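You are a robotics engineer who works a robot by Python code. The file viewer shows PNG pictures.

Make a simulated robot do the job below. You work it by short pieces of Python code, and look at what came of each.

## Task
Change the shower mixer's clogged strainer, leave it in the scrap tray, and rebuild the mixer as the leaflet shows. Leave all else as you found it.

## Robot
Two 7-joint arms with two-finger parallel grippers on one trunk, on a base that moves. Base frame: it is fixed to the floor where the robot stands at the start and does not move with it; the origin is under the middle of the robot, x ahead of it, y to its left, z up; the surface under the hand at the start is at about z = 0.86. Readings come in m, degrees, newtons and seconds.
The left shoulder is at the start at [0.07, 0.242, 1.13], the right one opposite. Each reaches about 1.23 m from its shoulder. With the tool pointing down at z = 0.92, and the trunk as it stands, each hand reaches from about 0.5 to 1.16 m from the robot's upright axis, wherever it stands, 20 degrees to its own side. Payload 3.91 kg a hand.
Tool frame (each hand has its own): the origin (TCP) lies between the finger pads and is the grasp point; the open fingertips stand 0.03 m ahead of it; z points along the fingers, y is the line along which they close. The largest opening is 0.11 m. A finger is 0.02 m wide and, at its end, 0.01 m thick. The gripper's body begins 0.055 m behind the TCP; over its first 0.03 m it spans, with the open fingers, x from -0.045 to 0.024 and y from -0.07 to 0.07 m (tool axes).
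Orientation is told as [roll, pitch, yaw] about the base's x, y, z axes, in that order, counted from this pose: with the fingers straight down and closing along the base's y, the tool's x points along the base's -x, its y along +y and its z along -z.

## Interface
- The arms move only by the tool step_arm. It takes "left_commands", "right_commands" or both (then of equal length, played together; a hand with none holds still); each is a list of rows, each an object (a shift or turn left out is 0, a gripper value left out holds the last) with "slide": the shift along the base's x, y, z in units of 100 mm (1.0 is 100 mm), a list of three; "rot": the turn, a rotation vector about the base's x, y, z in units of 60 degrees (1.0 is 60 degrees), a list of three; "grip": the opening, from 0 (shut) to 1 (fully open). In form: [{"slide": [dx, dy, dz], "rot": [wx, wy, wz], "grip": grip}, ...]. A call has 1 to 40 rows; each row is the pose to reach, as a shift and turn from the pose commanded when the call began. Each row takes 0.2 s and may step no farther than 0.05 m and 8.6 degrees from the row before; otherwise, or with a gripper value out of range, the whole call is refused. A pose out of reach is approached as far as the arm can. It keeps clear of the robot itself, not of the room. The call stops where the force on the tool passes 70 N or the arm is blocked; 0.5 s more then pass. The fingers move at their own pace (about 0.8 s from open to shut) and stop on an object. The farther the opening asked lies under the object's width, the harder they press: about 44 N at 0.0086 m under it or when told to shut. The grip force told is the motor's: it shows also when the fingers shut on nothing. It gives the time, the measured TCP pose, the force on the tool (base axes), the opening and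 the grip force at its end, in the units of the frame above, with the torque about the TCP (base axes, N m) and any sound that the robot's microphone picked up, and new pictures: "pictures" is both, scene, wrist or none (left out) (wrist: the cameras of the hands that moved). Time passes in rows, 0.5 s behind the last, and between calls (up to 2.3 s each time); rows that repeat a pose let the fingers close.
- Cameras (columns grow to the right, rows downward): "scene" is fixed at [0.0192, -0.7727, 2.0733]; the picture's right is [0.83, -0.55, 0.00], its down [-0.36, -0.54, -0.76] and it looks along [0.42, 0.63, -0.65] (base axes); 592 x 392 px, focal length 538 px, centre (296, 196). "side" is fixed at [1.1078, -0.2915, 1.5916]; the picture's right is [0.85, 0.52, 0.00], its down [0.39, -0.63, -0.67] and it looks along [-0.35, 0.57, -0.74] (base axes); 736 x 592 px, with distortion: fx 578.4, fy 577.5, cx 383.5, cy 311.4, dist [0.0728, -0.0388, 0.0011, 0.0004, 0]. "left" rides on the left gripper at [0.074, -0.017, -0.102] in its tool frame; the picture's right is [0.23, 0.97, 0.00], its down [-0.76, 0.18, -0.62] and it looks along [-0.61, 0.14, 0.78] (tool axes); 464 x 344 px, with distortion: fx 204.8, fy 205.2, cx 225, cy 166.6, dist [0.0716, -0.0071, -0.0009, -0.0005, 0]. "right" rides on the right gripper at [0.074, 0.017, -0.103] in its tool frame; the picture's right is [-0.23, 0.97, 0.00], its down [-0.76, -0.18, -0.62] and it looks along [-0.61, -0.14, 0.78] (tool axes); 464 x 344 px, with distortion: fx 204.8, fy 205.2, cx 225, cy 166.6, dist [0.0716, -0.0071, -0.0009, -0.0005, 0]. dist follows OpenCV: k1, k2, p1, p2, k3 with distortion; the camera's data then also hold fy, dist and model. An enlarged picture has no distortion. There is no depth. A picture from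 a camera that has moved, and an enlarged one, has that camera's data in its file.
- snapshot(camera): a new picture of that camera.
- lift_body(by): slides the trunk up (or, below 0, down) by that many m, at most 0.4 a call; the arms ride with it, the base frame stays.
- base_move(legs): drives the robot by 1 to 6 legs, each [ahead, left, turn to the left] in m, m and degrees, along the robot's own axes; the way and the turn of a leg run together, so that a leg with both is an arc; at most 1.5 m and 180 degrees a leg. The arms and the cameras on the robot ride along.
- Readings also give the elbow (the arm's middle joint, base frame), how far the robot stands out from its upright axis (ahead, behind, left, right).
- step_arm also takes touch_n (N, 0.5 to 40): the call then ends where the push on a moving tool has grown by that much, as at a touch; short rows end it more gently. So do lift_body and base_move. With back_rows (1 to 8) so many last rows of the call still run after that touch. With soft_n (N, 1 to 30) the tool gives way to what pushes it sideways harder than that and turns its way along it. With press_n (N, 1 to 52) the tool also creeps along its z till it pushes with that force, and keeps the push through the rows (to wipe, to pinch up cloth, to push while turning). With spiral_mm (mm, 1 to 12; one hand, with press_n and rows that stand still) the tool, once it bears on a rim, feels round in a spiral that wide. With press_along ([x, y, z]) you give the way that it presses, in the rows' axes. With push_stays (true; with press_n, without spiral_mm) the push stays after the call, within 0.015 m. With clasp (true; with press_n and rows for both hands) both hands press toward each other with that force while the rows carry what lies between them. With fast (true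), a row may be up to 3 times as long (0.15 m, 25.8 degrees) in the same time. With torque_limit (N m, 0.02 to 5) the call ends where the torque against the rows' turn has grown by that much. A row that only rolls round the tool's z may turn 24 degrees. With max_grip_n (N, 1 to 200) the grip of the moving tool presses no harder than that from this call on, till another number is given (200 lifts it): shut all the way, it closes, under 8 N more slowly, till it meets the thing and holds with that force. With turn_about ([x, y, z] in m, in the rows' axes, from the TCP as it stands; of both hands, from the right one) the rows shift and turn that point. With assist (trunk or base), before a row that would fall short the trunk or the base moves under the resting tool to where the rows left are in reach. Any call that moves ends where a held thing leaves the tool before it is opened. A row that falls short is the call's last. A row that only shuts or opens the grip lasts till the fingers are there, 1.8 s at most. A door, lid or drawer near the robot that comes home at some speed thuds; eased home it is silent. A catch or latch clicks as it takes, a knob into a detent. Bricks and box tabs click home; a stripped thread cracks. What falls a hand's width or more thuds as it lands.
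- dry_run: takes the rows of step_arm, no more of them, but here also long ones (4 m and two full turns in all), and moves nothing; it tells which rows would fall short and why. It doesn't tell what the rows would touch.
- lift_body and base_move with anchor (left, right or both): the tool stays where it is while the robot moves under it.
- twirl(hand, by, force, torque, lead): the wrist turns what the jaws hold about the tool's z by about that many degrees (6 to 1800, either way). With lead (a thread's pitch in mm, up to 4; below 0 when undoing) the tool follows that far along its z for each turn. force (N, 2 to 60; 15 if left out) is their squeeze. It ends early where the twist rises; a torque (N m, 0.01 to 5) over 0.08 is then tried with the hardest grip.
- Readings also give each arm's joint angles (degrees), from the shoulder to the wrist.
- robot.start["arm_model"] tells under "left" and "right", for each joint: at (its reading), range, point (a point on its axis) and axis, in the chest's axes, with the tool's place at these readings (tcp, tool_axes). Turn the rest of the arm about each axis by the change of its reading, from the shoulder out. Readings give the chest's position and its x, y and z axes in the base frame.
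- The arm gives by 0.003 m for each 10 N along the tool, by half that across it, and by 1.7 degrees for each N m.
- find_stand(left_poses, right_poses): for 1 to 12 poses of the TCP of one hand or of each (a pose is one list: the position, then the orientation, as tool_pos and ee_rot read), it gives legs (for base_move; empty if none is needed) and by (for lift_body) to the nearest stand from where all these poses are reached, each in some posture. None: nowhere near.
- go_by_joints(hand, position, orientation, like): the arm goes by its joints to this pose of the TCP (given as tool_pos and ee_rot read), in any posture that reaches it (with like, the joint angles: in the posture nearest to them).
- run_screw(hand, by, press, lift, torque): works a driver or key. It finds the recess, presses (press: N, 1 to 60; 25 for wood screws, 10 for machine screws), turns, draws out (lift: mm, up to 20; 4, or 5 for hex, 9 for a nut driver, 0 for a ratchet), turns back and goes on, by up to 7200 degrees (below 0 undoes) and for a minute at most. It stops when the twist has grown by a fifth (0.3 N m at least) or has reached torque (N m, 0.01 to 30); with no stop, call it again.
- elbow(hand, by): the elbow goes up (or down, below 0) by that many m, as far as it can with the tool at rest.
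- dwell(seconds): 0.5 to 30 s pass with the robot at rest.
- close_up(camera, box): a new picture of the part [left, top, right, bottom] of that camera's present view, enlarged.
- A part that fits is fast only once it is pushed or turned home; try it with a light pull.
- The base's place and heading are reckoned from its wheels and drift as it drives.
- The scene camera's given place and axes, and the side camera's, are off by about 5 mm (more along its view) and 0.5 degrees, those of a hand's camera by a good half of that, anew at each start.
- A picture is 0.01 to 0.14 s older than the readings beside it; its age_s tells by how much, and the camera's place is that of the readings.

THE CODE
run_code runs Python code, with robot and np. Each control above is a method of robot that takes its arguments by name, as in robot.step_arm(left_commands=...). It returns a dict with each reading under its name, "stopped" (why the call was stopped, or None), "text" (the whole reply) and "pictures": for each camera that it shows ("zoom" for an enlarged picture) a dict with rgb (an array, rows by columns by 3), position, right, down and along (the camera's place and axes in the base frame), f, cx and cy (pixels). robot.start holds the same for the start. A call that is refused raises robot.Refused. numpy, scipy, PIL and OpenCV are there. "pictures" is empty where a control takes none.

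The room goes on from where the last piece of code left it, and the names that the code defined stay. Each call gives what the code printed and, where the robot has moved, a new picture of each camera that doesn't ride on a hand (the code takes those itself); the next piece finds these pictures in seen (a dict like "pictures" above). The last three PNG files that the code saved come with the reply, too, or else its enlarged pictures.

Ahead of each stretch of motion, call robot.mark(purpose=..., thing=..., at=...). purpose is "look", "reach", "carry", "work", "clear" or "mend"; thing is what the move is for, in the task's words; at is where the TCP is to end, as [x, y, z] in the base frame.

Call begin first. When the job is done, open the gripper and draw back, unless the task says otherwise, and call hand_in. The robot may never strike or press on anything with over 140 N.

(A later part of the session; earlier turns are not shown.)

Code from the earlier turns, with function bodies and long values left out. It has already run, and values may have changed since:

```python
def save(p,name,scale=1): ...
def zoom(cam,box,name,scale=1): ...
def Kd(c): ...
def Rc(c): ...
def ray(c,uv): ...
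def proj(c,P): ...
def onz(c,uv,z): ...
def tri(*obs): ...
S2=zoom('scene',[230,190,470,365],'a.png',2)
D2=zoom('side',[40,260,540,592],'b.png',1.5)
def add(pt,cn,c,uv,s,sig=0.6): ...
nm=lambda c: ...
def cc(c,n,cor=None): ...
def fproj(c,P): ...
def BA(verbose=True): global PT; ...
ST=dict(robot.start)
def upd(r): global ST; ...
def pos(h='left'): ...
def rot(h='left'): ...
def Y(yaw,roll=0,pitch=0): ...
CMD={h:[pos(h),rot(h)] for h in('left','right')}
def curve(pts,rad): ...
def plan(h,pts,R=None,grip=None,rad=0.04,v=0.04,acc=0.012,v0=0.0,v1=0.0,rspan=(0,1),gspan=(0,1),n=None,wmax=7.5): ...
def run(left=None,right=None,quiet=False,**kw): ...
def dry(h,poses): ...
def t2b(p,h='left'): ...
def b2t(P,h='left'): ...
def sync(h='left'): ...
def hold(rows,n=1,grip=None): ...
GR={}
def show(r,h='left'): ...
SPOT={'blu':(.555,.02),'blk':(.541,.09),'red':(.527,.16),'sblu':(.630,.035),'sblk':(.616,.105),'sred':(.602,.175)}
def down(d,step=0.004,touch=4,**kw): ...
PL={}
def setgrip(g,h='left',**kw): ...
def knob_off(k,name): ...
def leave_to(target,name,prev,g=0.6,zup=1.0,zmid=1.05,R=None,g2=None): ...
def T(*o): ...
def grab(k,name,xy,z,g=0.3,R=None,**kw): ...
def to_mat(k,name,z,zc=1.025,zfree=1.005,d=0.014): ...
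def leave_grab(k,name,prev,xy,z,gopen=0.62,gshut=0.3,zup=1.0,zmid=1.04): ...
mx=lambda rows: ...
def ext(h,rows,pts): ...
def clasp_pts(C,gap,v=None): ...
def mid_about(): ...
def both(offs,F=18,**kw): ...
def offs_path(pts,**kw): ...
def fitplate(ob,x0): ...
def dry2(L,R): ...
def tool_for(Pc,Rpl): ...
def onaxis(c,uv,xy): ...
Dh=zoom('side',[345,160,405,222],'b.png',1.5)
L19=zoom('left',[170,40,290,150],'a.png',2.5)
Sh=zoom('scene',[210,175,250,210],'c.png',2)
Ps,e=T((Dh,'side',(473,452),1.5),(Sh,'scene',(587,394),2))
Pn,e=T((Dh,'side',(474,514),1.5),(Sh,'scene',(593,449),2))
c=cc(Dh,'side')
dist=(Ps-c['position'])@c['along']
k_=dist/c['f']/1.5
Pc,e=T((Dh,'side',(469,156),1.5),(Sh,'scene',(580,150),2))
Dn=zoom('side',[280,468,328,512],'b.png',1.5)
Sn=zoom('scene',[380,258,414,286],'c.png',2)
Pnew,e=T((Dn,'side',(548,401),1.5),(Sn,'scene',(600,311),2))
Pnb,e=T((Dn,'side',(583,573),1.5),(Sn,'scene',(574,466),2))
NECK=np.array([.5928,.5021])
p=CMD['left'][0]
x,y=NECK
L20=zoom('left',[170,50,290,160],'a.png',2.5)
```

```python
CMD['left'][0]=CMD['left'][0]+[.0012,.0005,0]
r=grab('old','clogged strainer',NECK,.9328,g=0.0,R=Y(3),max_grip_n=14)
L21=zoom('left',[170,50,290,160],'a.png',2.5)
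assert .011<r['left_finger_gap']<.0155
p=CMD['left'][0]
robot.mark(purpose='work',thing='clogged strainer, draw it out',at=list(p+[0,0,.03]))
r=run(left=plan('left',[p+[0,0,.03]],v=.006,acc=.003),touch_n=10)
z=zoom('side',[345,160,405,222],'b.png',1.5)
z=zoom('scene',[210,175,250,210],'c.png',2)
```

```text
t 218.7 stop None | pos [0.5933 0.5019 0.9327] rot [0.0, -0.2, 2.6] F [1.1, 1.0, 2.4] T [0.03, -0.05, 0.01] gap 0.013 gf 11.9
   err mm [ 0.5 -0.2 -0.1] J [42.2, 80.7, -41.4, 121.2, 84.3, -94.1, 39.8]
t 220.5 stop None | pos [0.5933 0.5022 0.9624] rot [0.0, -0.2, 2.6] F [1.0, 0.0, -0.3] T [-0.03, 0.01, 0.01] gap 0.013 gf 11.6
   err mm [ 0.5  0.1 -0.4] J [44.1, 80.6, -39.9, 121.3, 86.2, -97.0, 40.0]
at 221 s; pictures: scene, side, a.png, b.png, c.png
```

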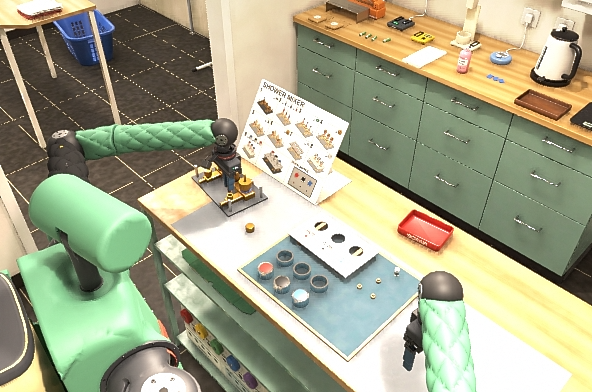

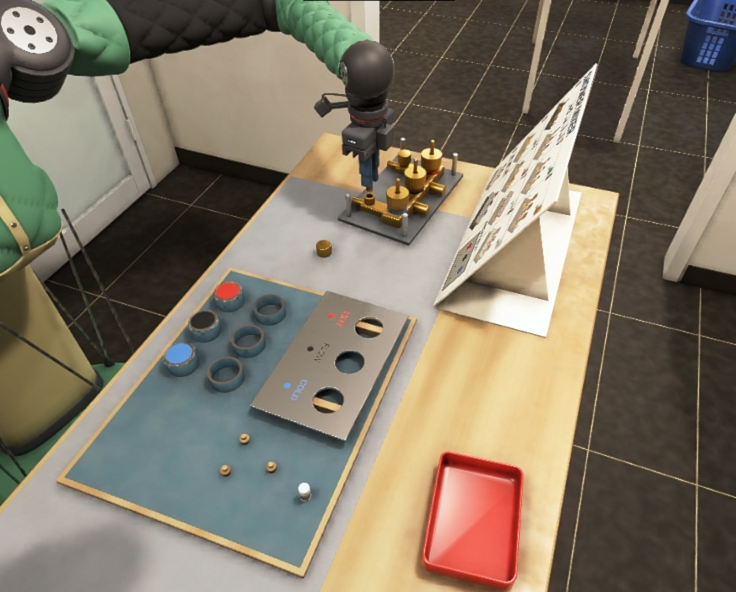

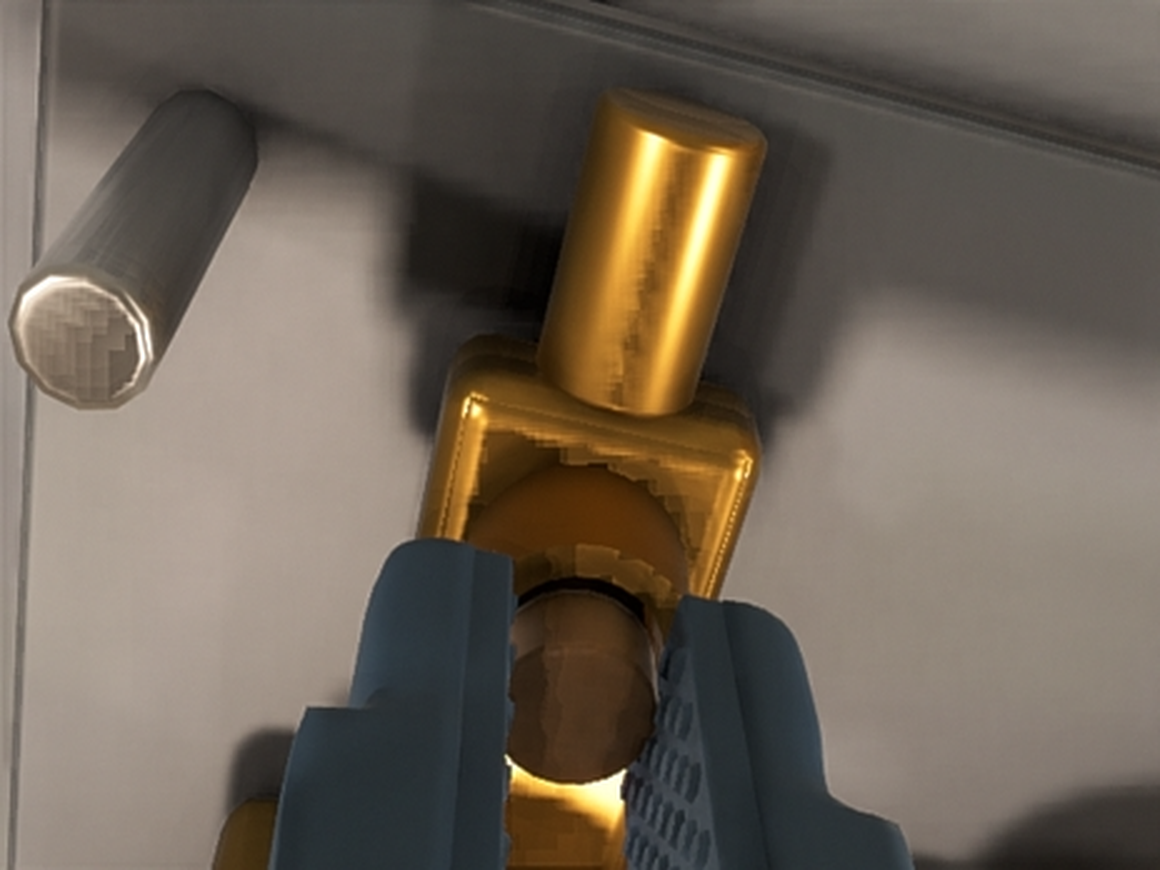

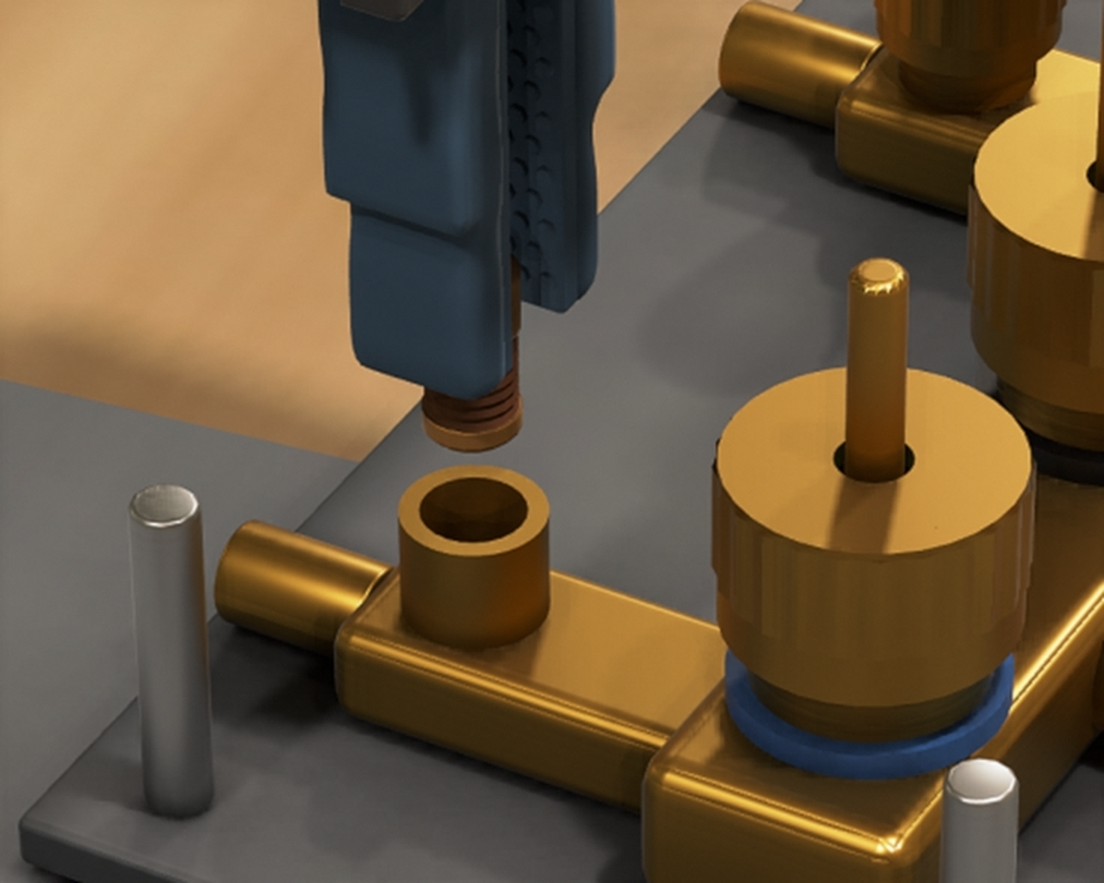

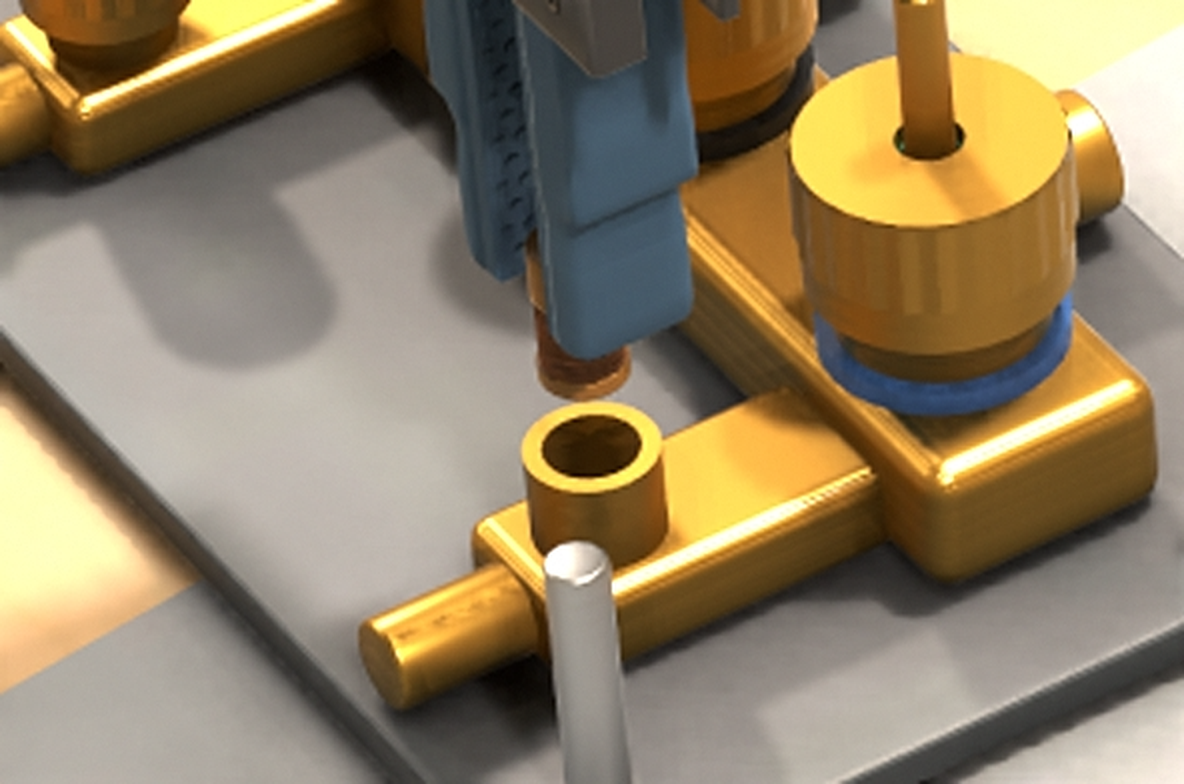

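```python
cs=[T((D2,'side',d,1.5),(S2,'scene',s,2)) for d,s in [((885,512),(806,160)),((1064,545),(875,89)),((1042,803),(1055,170)),((842,762),(988,255))]]
print(cs);TR=np.mean([c[0] for c in cs],axis=0);print(TR)
x,y=TR[0]-.01,TR[1]+.02
p=CMD['left'][0]
rows=plan('left',[[p[0],p[1]-.005,1.025],[.74,.2,1.02],[x,y,1.0],[x,y,.922]],Y(0),v=.045,acc=.01,rad=[.03,.1,.05])
print(robot.dry_run(left_commands=rows)['text'])
robot.mark(purpose='carry',thing='clogged strainer, to the scrap tray',at=[x,y,.912])
r=run(left=rows);print(ST['left_elbow'],ST['chest position'])
assert r['left_finger_gap']>.011
r=down(0.016,0.002,2)
z=zoom('side',[400,420,560,590],'b.png',1.5)
z=zoom('left',[130,30,330,180],'a.png',2)
```

```text
[(array([0.9725, 0.0828, 0.8894]), [1.7, 1.7]), (array([1.0723, 0.1199, 0.8825]), [0.6, 0.6]), (array([ 1.1174, -0.0199,  0.8847]), [2.4, 2.4]), (array([ 1.019 , -0.0541,  0.8828]), [3.4, 3.4])]
[1.0453 0.0322 0.8849]
every row is in reach
t 226.0 stop None | pos [1.0358 0.0527 0.9234] rot [0.0, -0.1, -0.3] F [-0.4, 0.4, -0.1] T [0.0, -0.01, 0.02] gap 0.013 gf 11.4
   err mm [0.521  0.5472 1.4   ] J [83.0, 12.5, -77.3, 50.5, 77.3, -93.6, 36.5]
[0.603, 0.3236, 1.096] [0.0113, -0.0046, 1.1526]
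t 227.9 stop stopped in row 7 (left hand): the force on the tool changed by as much as was asked; the commanded pose now lies on the row's line, as far along as the tool got | pos [1.0348 0.0527 0.9106] rot [0.0, -0.1, -0.4] F [-0.6, -0.4, 0.4] T [-0.01, -0.03, 0.01] gap 0.013 gf 11.9
   > stopped in row 7 (left hand): the force on the tool changed by as much as was asked; the commanded pose now lies on the row's line, as far along as the tool got
   err mm [0. 0. 0.] J [82.4, 12.6, -77.3, 50.6, 76.9, -93.0, 36.4]
at 228 s; pictures: scene, side, b.png, a.png
```

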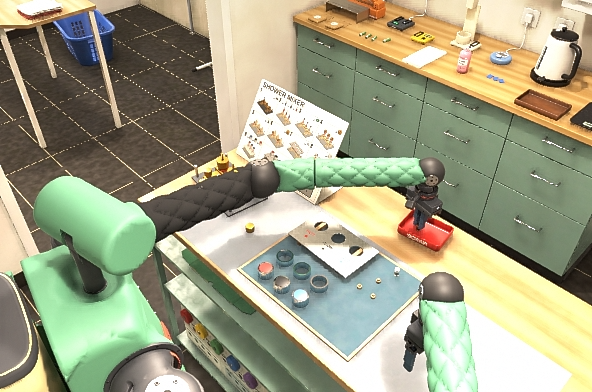

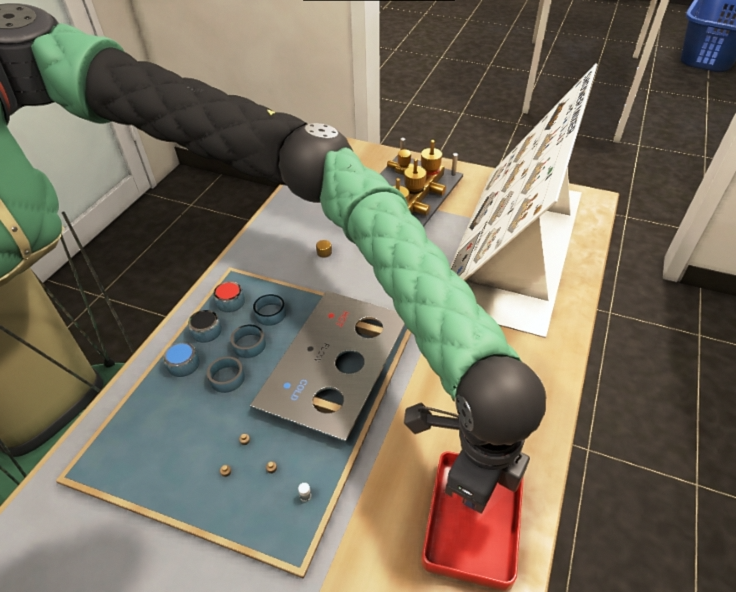

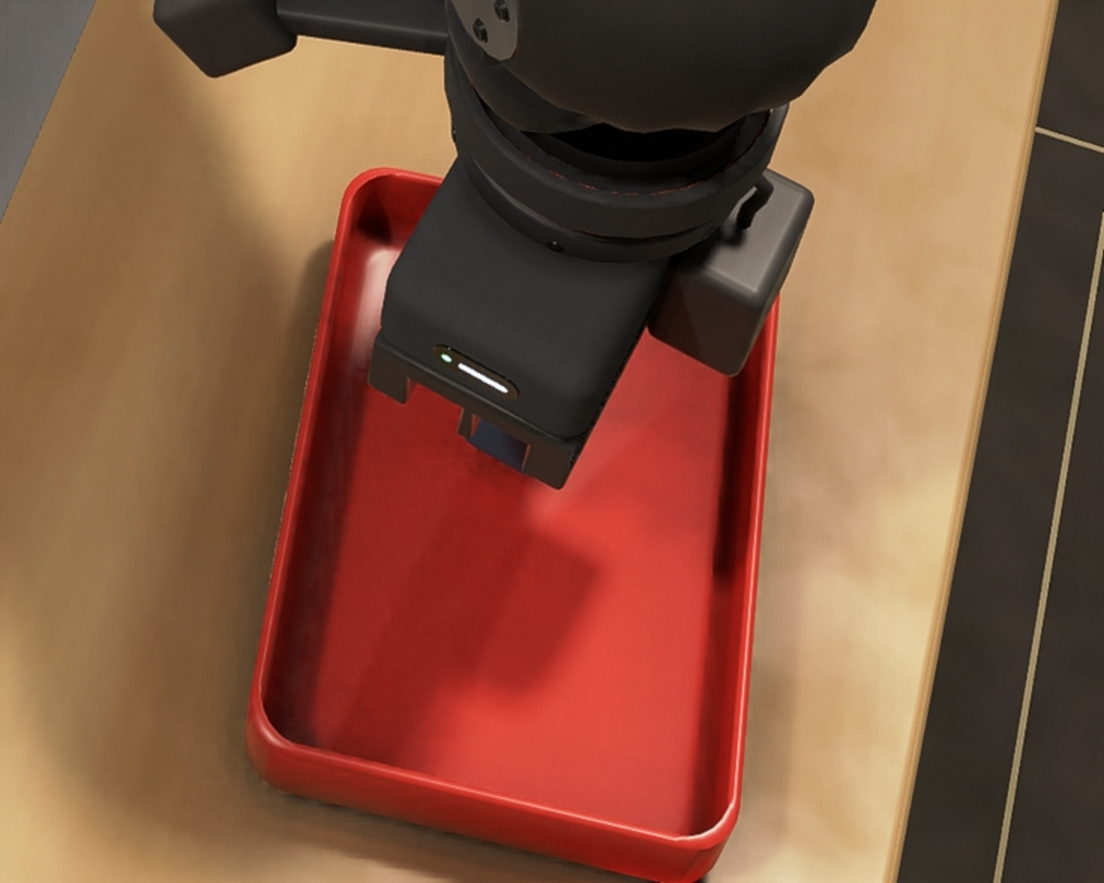

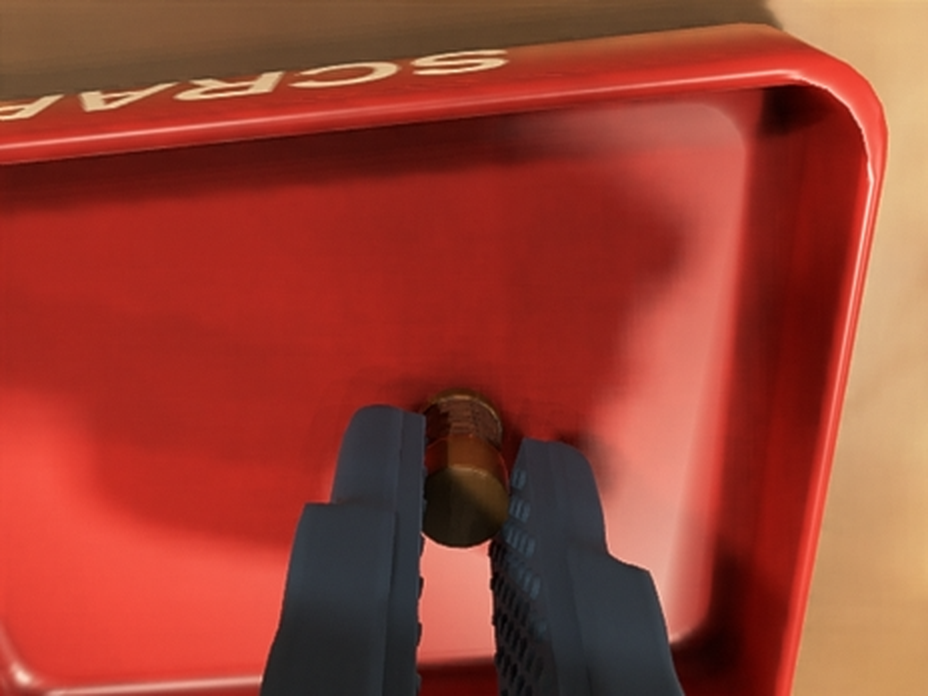

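```python
robot.mark(purpose='clear',thing='clogged strainer',at=list(pos()))
setgrip(0.28,quiet=True)
p=CMD['left'][0];x,y=Pnew[:2]
robot.mark(purpose='reach',thing='new strainer',at=[x,y,.937])
r=run(left=plan('left',[[p[0],p[1],.975],[x,y,.985],[x,y,.937]],Y(3),v=.035,acc=.01,rad=[.04,.03]));print(ST['left_elbow'])
L22=zoom('left',[170,50,290,160],'a.png',2.5)
print(fproj(cc(L22,'left'),Pnew)*2.5)
z=zoom('side',[400,420,560,590],'b.png',1.5)
```

```text
t 231.4 stop None | pos [ 0.8464 -0.0558  0.9375] rot [0.0, -0.1, 2.9] F [0.3, -0.5, 0.9] T [0.01, -0.03, 0.01] gap 0.0311 gf 0.1
   err mm [ 0.1329 -0.9689  0.5   ] J [79.0, 18.1, -75.8, 84.5, 78.1, -99.0, 67.0]
[0.5861, 0.3776, 1.0616]
[609.0111 592.2994]
at 231 s; pictures: scene, side, a.png, b.png
```

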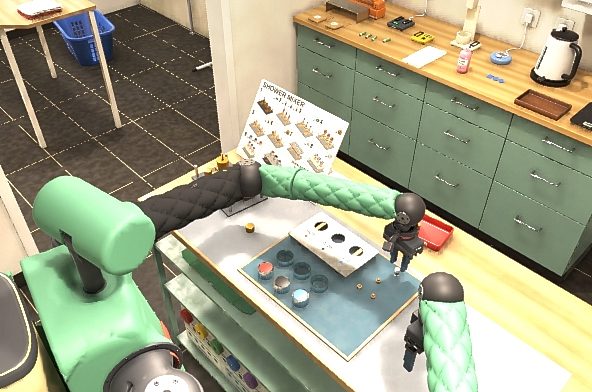

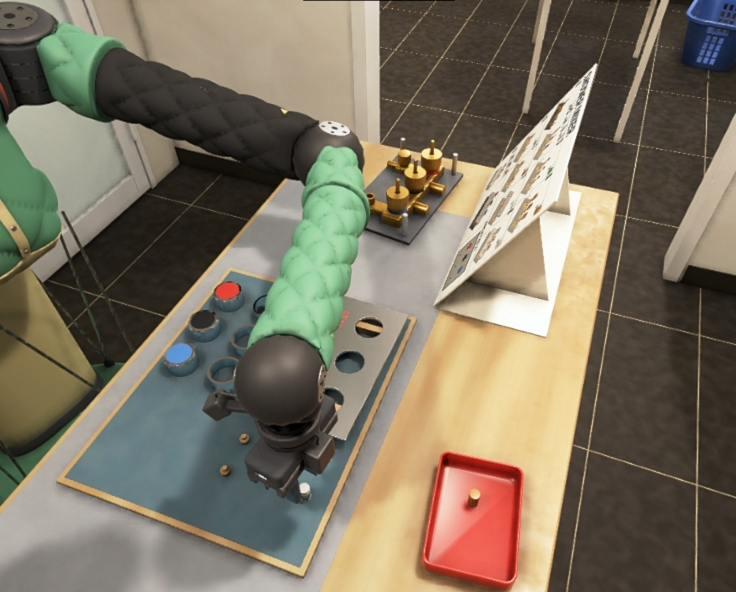

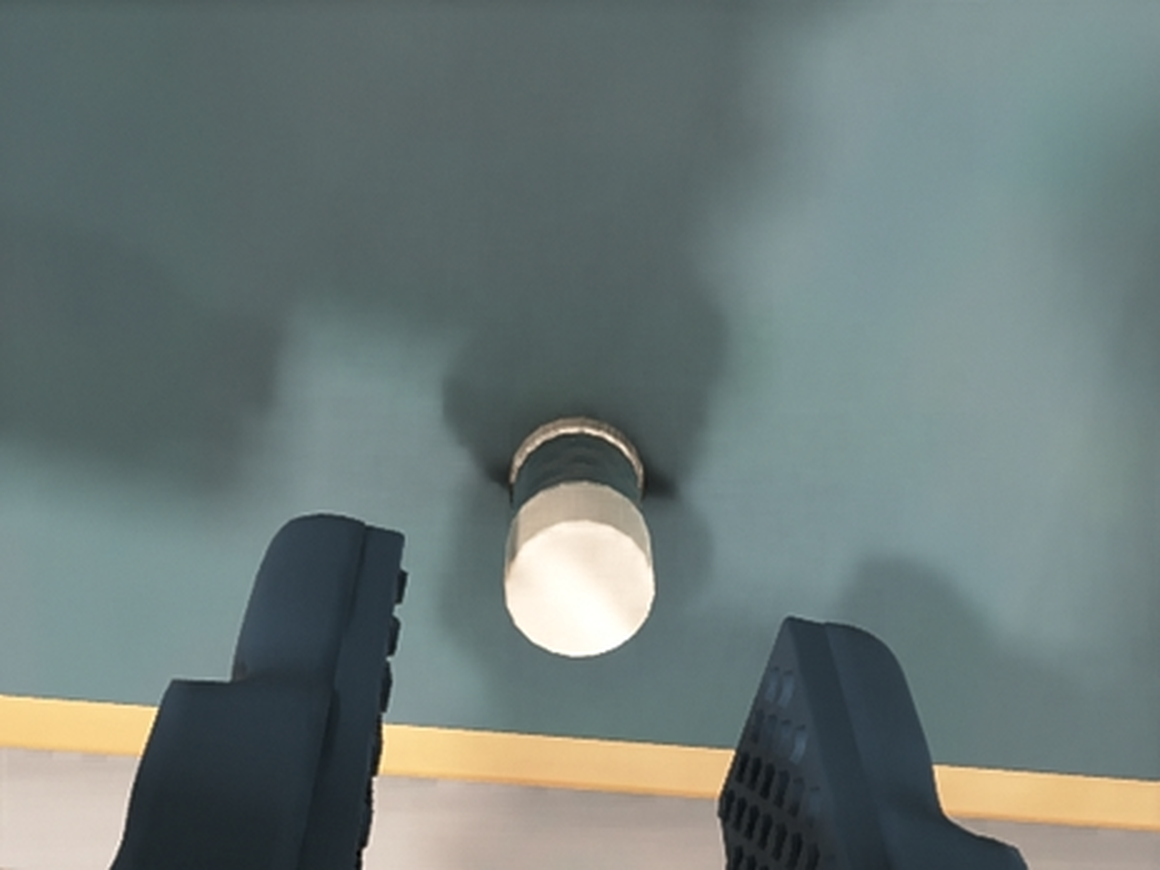

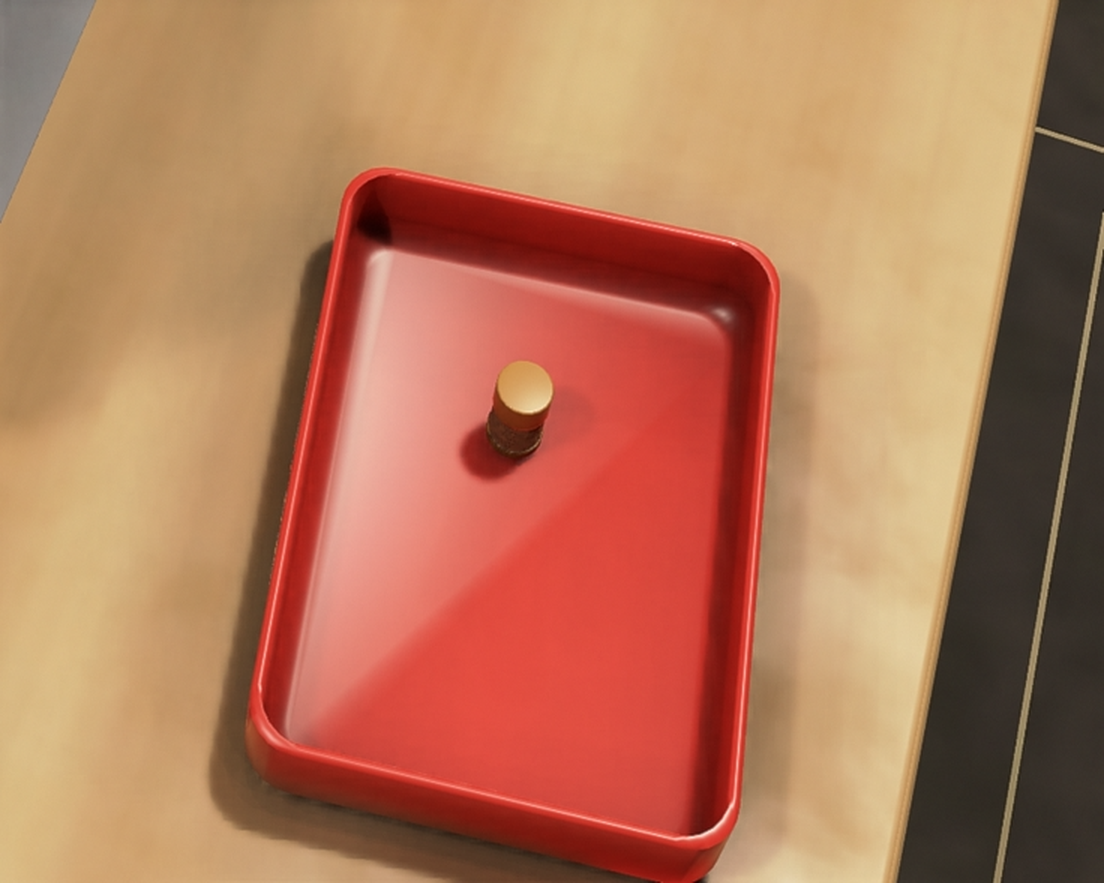

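```python
P=onz(cc(L22,'left'),np.array((579,588))/2.5,.892);print(P)
CMD['left'][0]=CMD['left'][0]+[0,-.0005,0]
r=grab('new','new strainer',P[:2],.9148,g=0.0,R=Y(3),max_grip_n=14)
L23=zoom('left',[170,50,290,160],'a.png',2.5)
z=zoom('scene',[380,250,420,286],'c.png',2)
```

```text
[ 0.8467 -0.0576  0.892 ]
t 234.3 stop None | pos [ 0.846  -0.0577  0.9159] rot [0.1, 0.1, 3.3] F [0.3, -0.7, 1.8] T [-0.03, -0.04, -0.04] gap 0.013 gf 12.3
   err mm [-0.7029 -0.089   1.1   ] J [77.7, 17.9, -76.3, 84.2, 76.8, -98.0, 67.2]
at 234 s; pictures: scene, side, a.png, c.png
```

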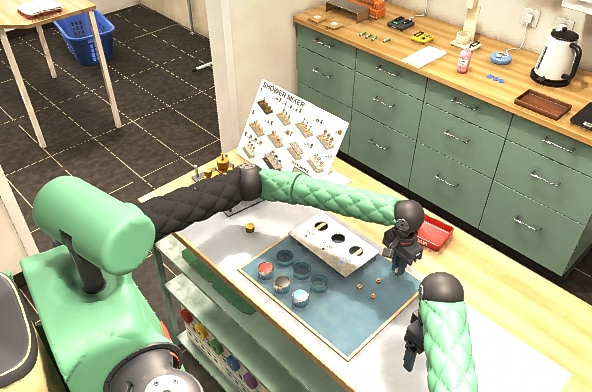

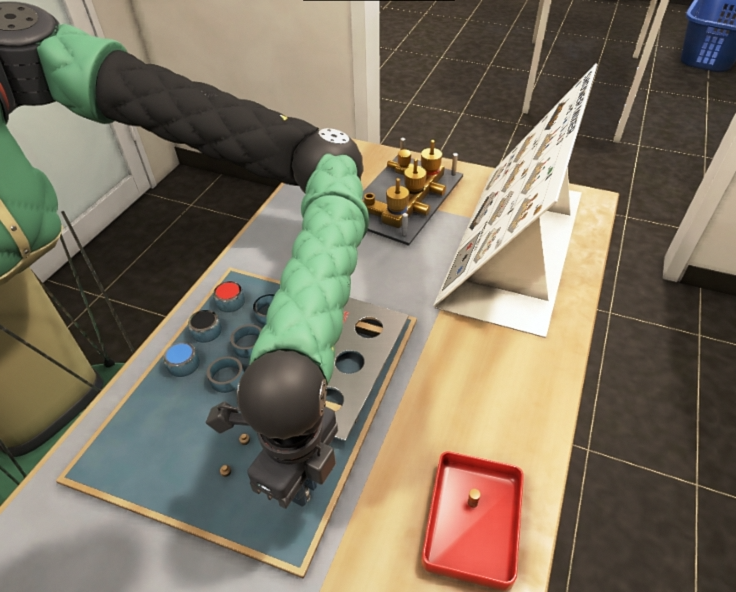

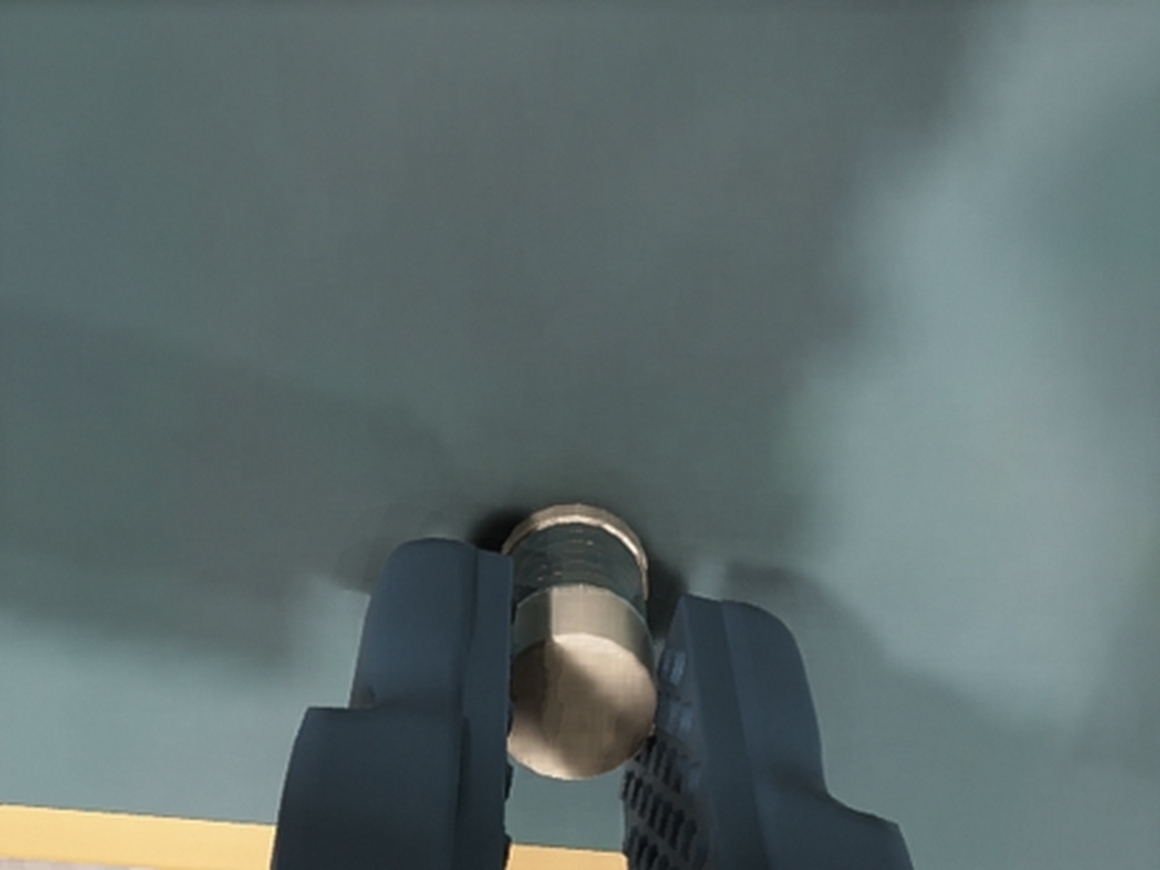

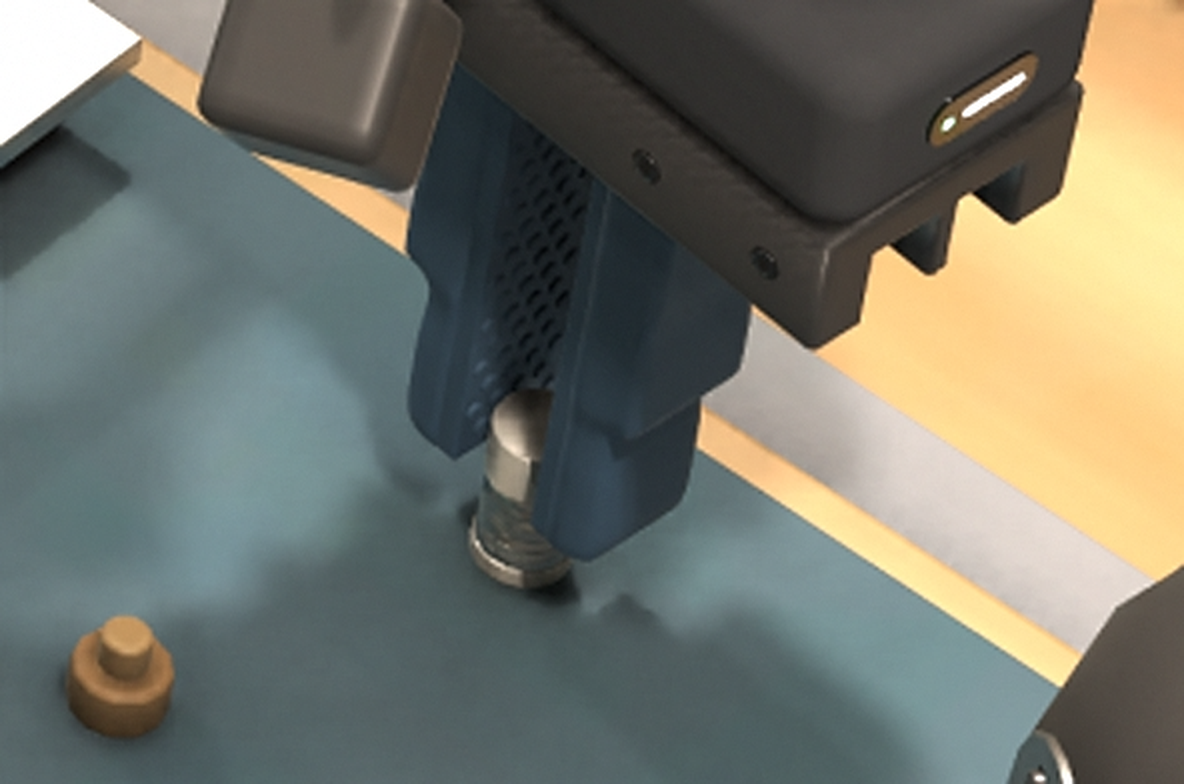

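```python
p=CMD['left'][0];x,y=.5931,.5020
robot.mark(purpose='carry',thing='new strainer, into the COLD seat',at=[x,y,.934])
r=run(left=plan('left',[[p[0],p[1],1.0],[x,y,1.03],[x,y,.954]],Y(2.7),v=.045,acc=.008,rad=[.05,.04]));print(ST['left_elbow'])
Di=zoom('side',[355,180,385,210],'b.png',1.5)
Si=zoom('scene',[219,183,241,203],'c.png',2)
L24=zoom('left',[170,50,290,160],'a.png',2.5)
```

```text
t 239.8 stop None | pos [0.5949 0.5012 0.955 ] rot [0.0, 0.1, 2.8] F [-0.1, -1.0, -0.5] T [0.01, -0.01, 0.0] gap 0.013 gf 11.9
   err mm [ 1.8 -0.8  1. ] J [71.6, 83.2, -70.8, 121.1, 88.4, -91.6, 40.3]
[0.1663, 0.7741, 1.1334]
at 240 s; pictures: scene, side, b.png, c.png, a.png
```

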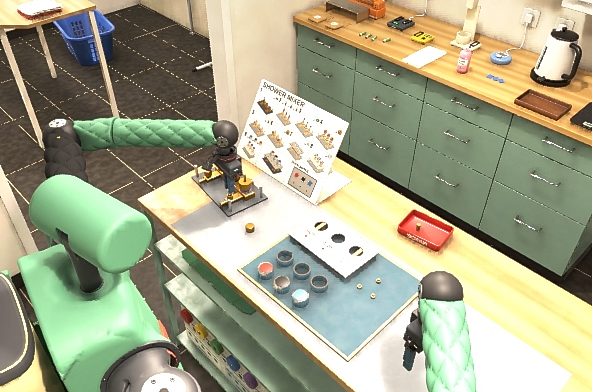

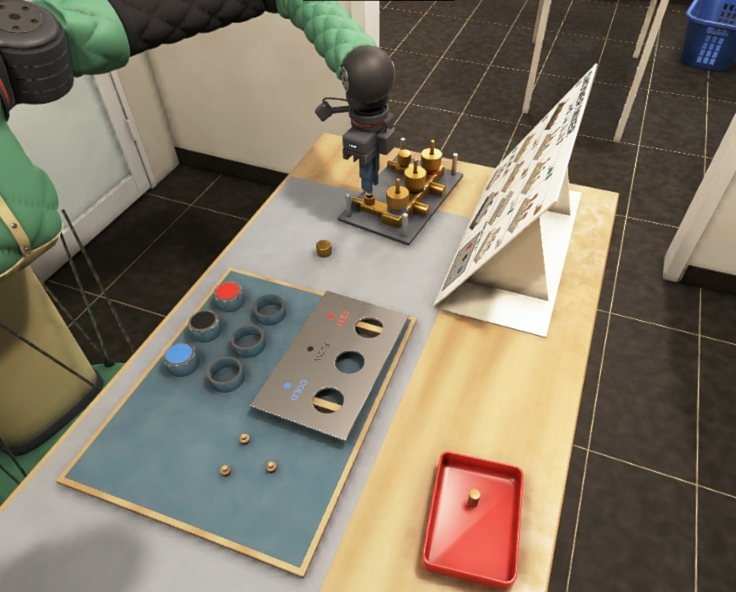

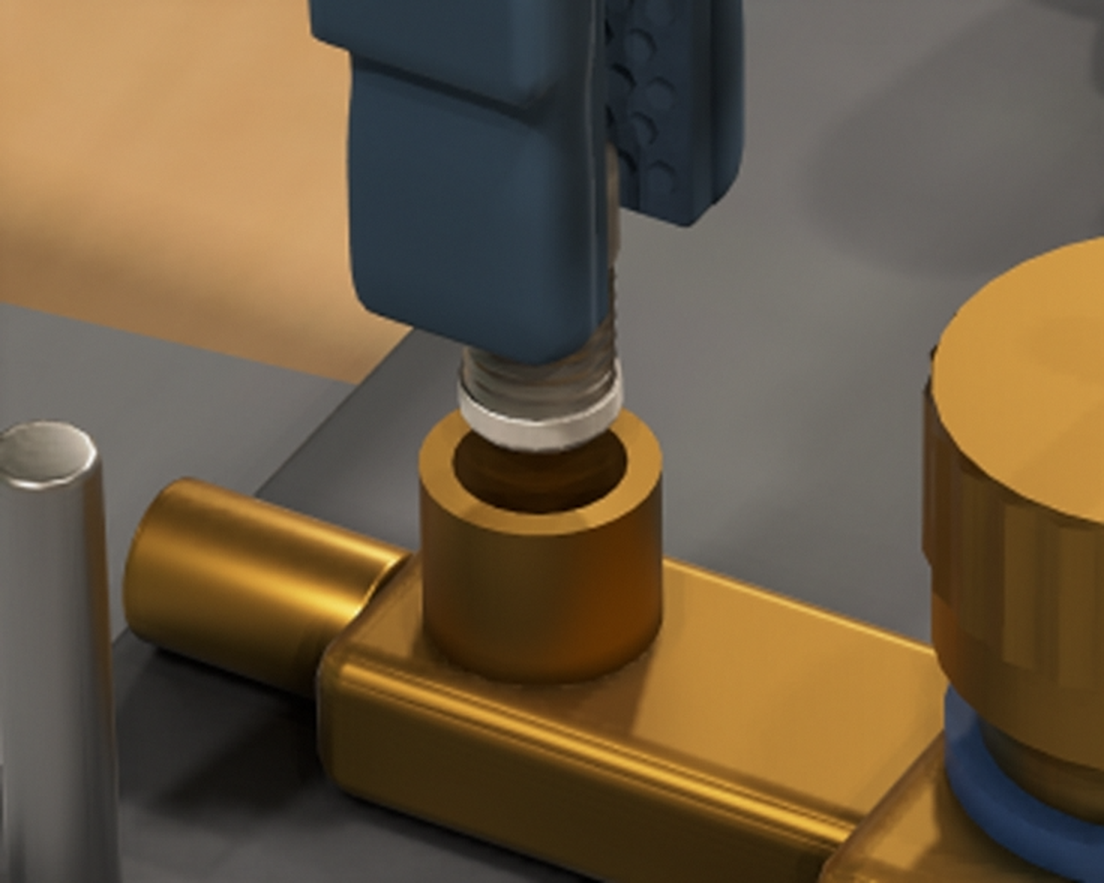

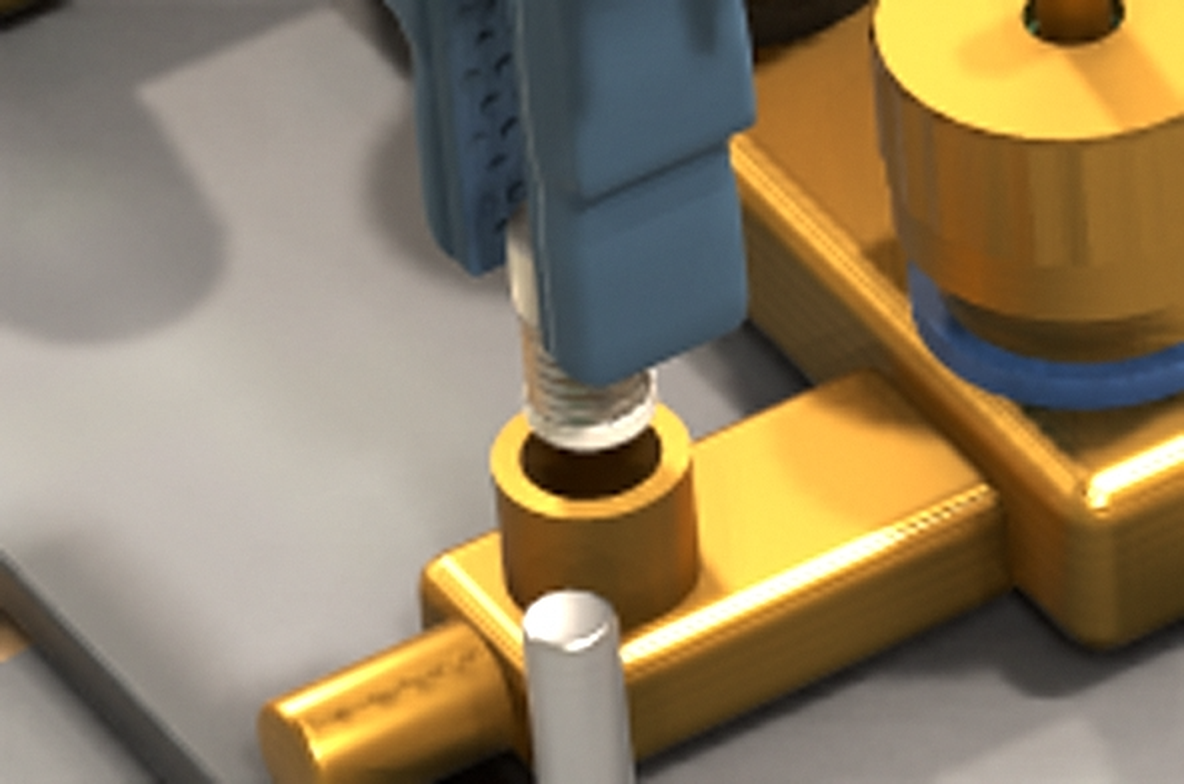

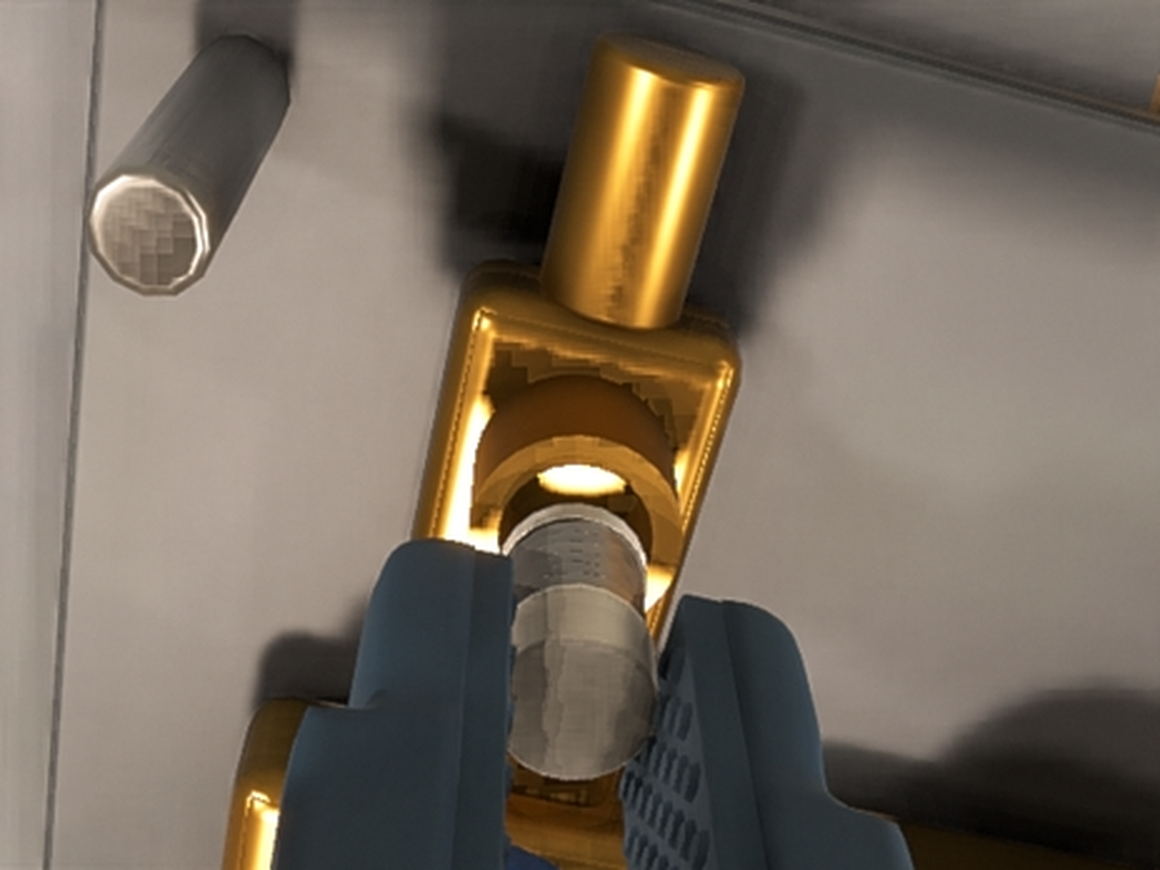

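```python
a,e1=T((Di,'side',(540.5,401),1.5),(Si,'scene',(590,409),2));b,e2=T((Di,'side',(541,461),1.5),(Si,'scene',(592,452),2))
print(a,b,(a-b)*1000,e1,e2)
d=np.clip((b-a)[:2],-.001,.001)
robot.mark(purpose='carry',thing='new strainer, into the COLD seat',at=[.5945,.5015,.934])
rows=[{'slide':[d[0]*10*min(1,(i+1)/2),d[1]*10*min(1,(i+1)/2),-.02*(i+1)]} for i in range(12)]
r=run(left=rows,touch_n=2.5)
Di2=zoom('side',[355,180,385,210],'b.png',1.5)
L25=zoom('left',[170,50,290,160],'a.png',2.5)
```

```text
[0.5931 0.5016 0.9069] [0.5929 0.5019 0.9007] [ 0.1337 -0.2277  6.2303] [0.2, 0.2] [0.0, 0.0]
t 241.3 stop stopped in row 5 (left hand): the force on the tool changed by as much as was asked; the commanded pose now lies on the row's line, as far along as the tool got | pos [0.5938 0.5008 0.9489] rot [0.0, 0.1, 2.8] F [-0.5, 0.2, -0.8] T [0.03, 0.04, 0.0] gap 0.013 gf 11.2
   > stopped in row 5 (left hand): the force on the tool changed by as much as was asked; the commanded pose now lies on the row's line, as far along as the tool got
   err mm [0. 0. 0.] J [71.0, 83.1, -71.0, 121.0, 88.0, -91.1, 40.3]
at 241 s; pictures: scene, side, b.png, a.png
```

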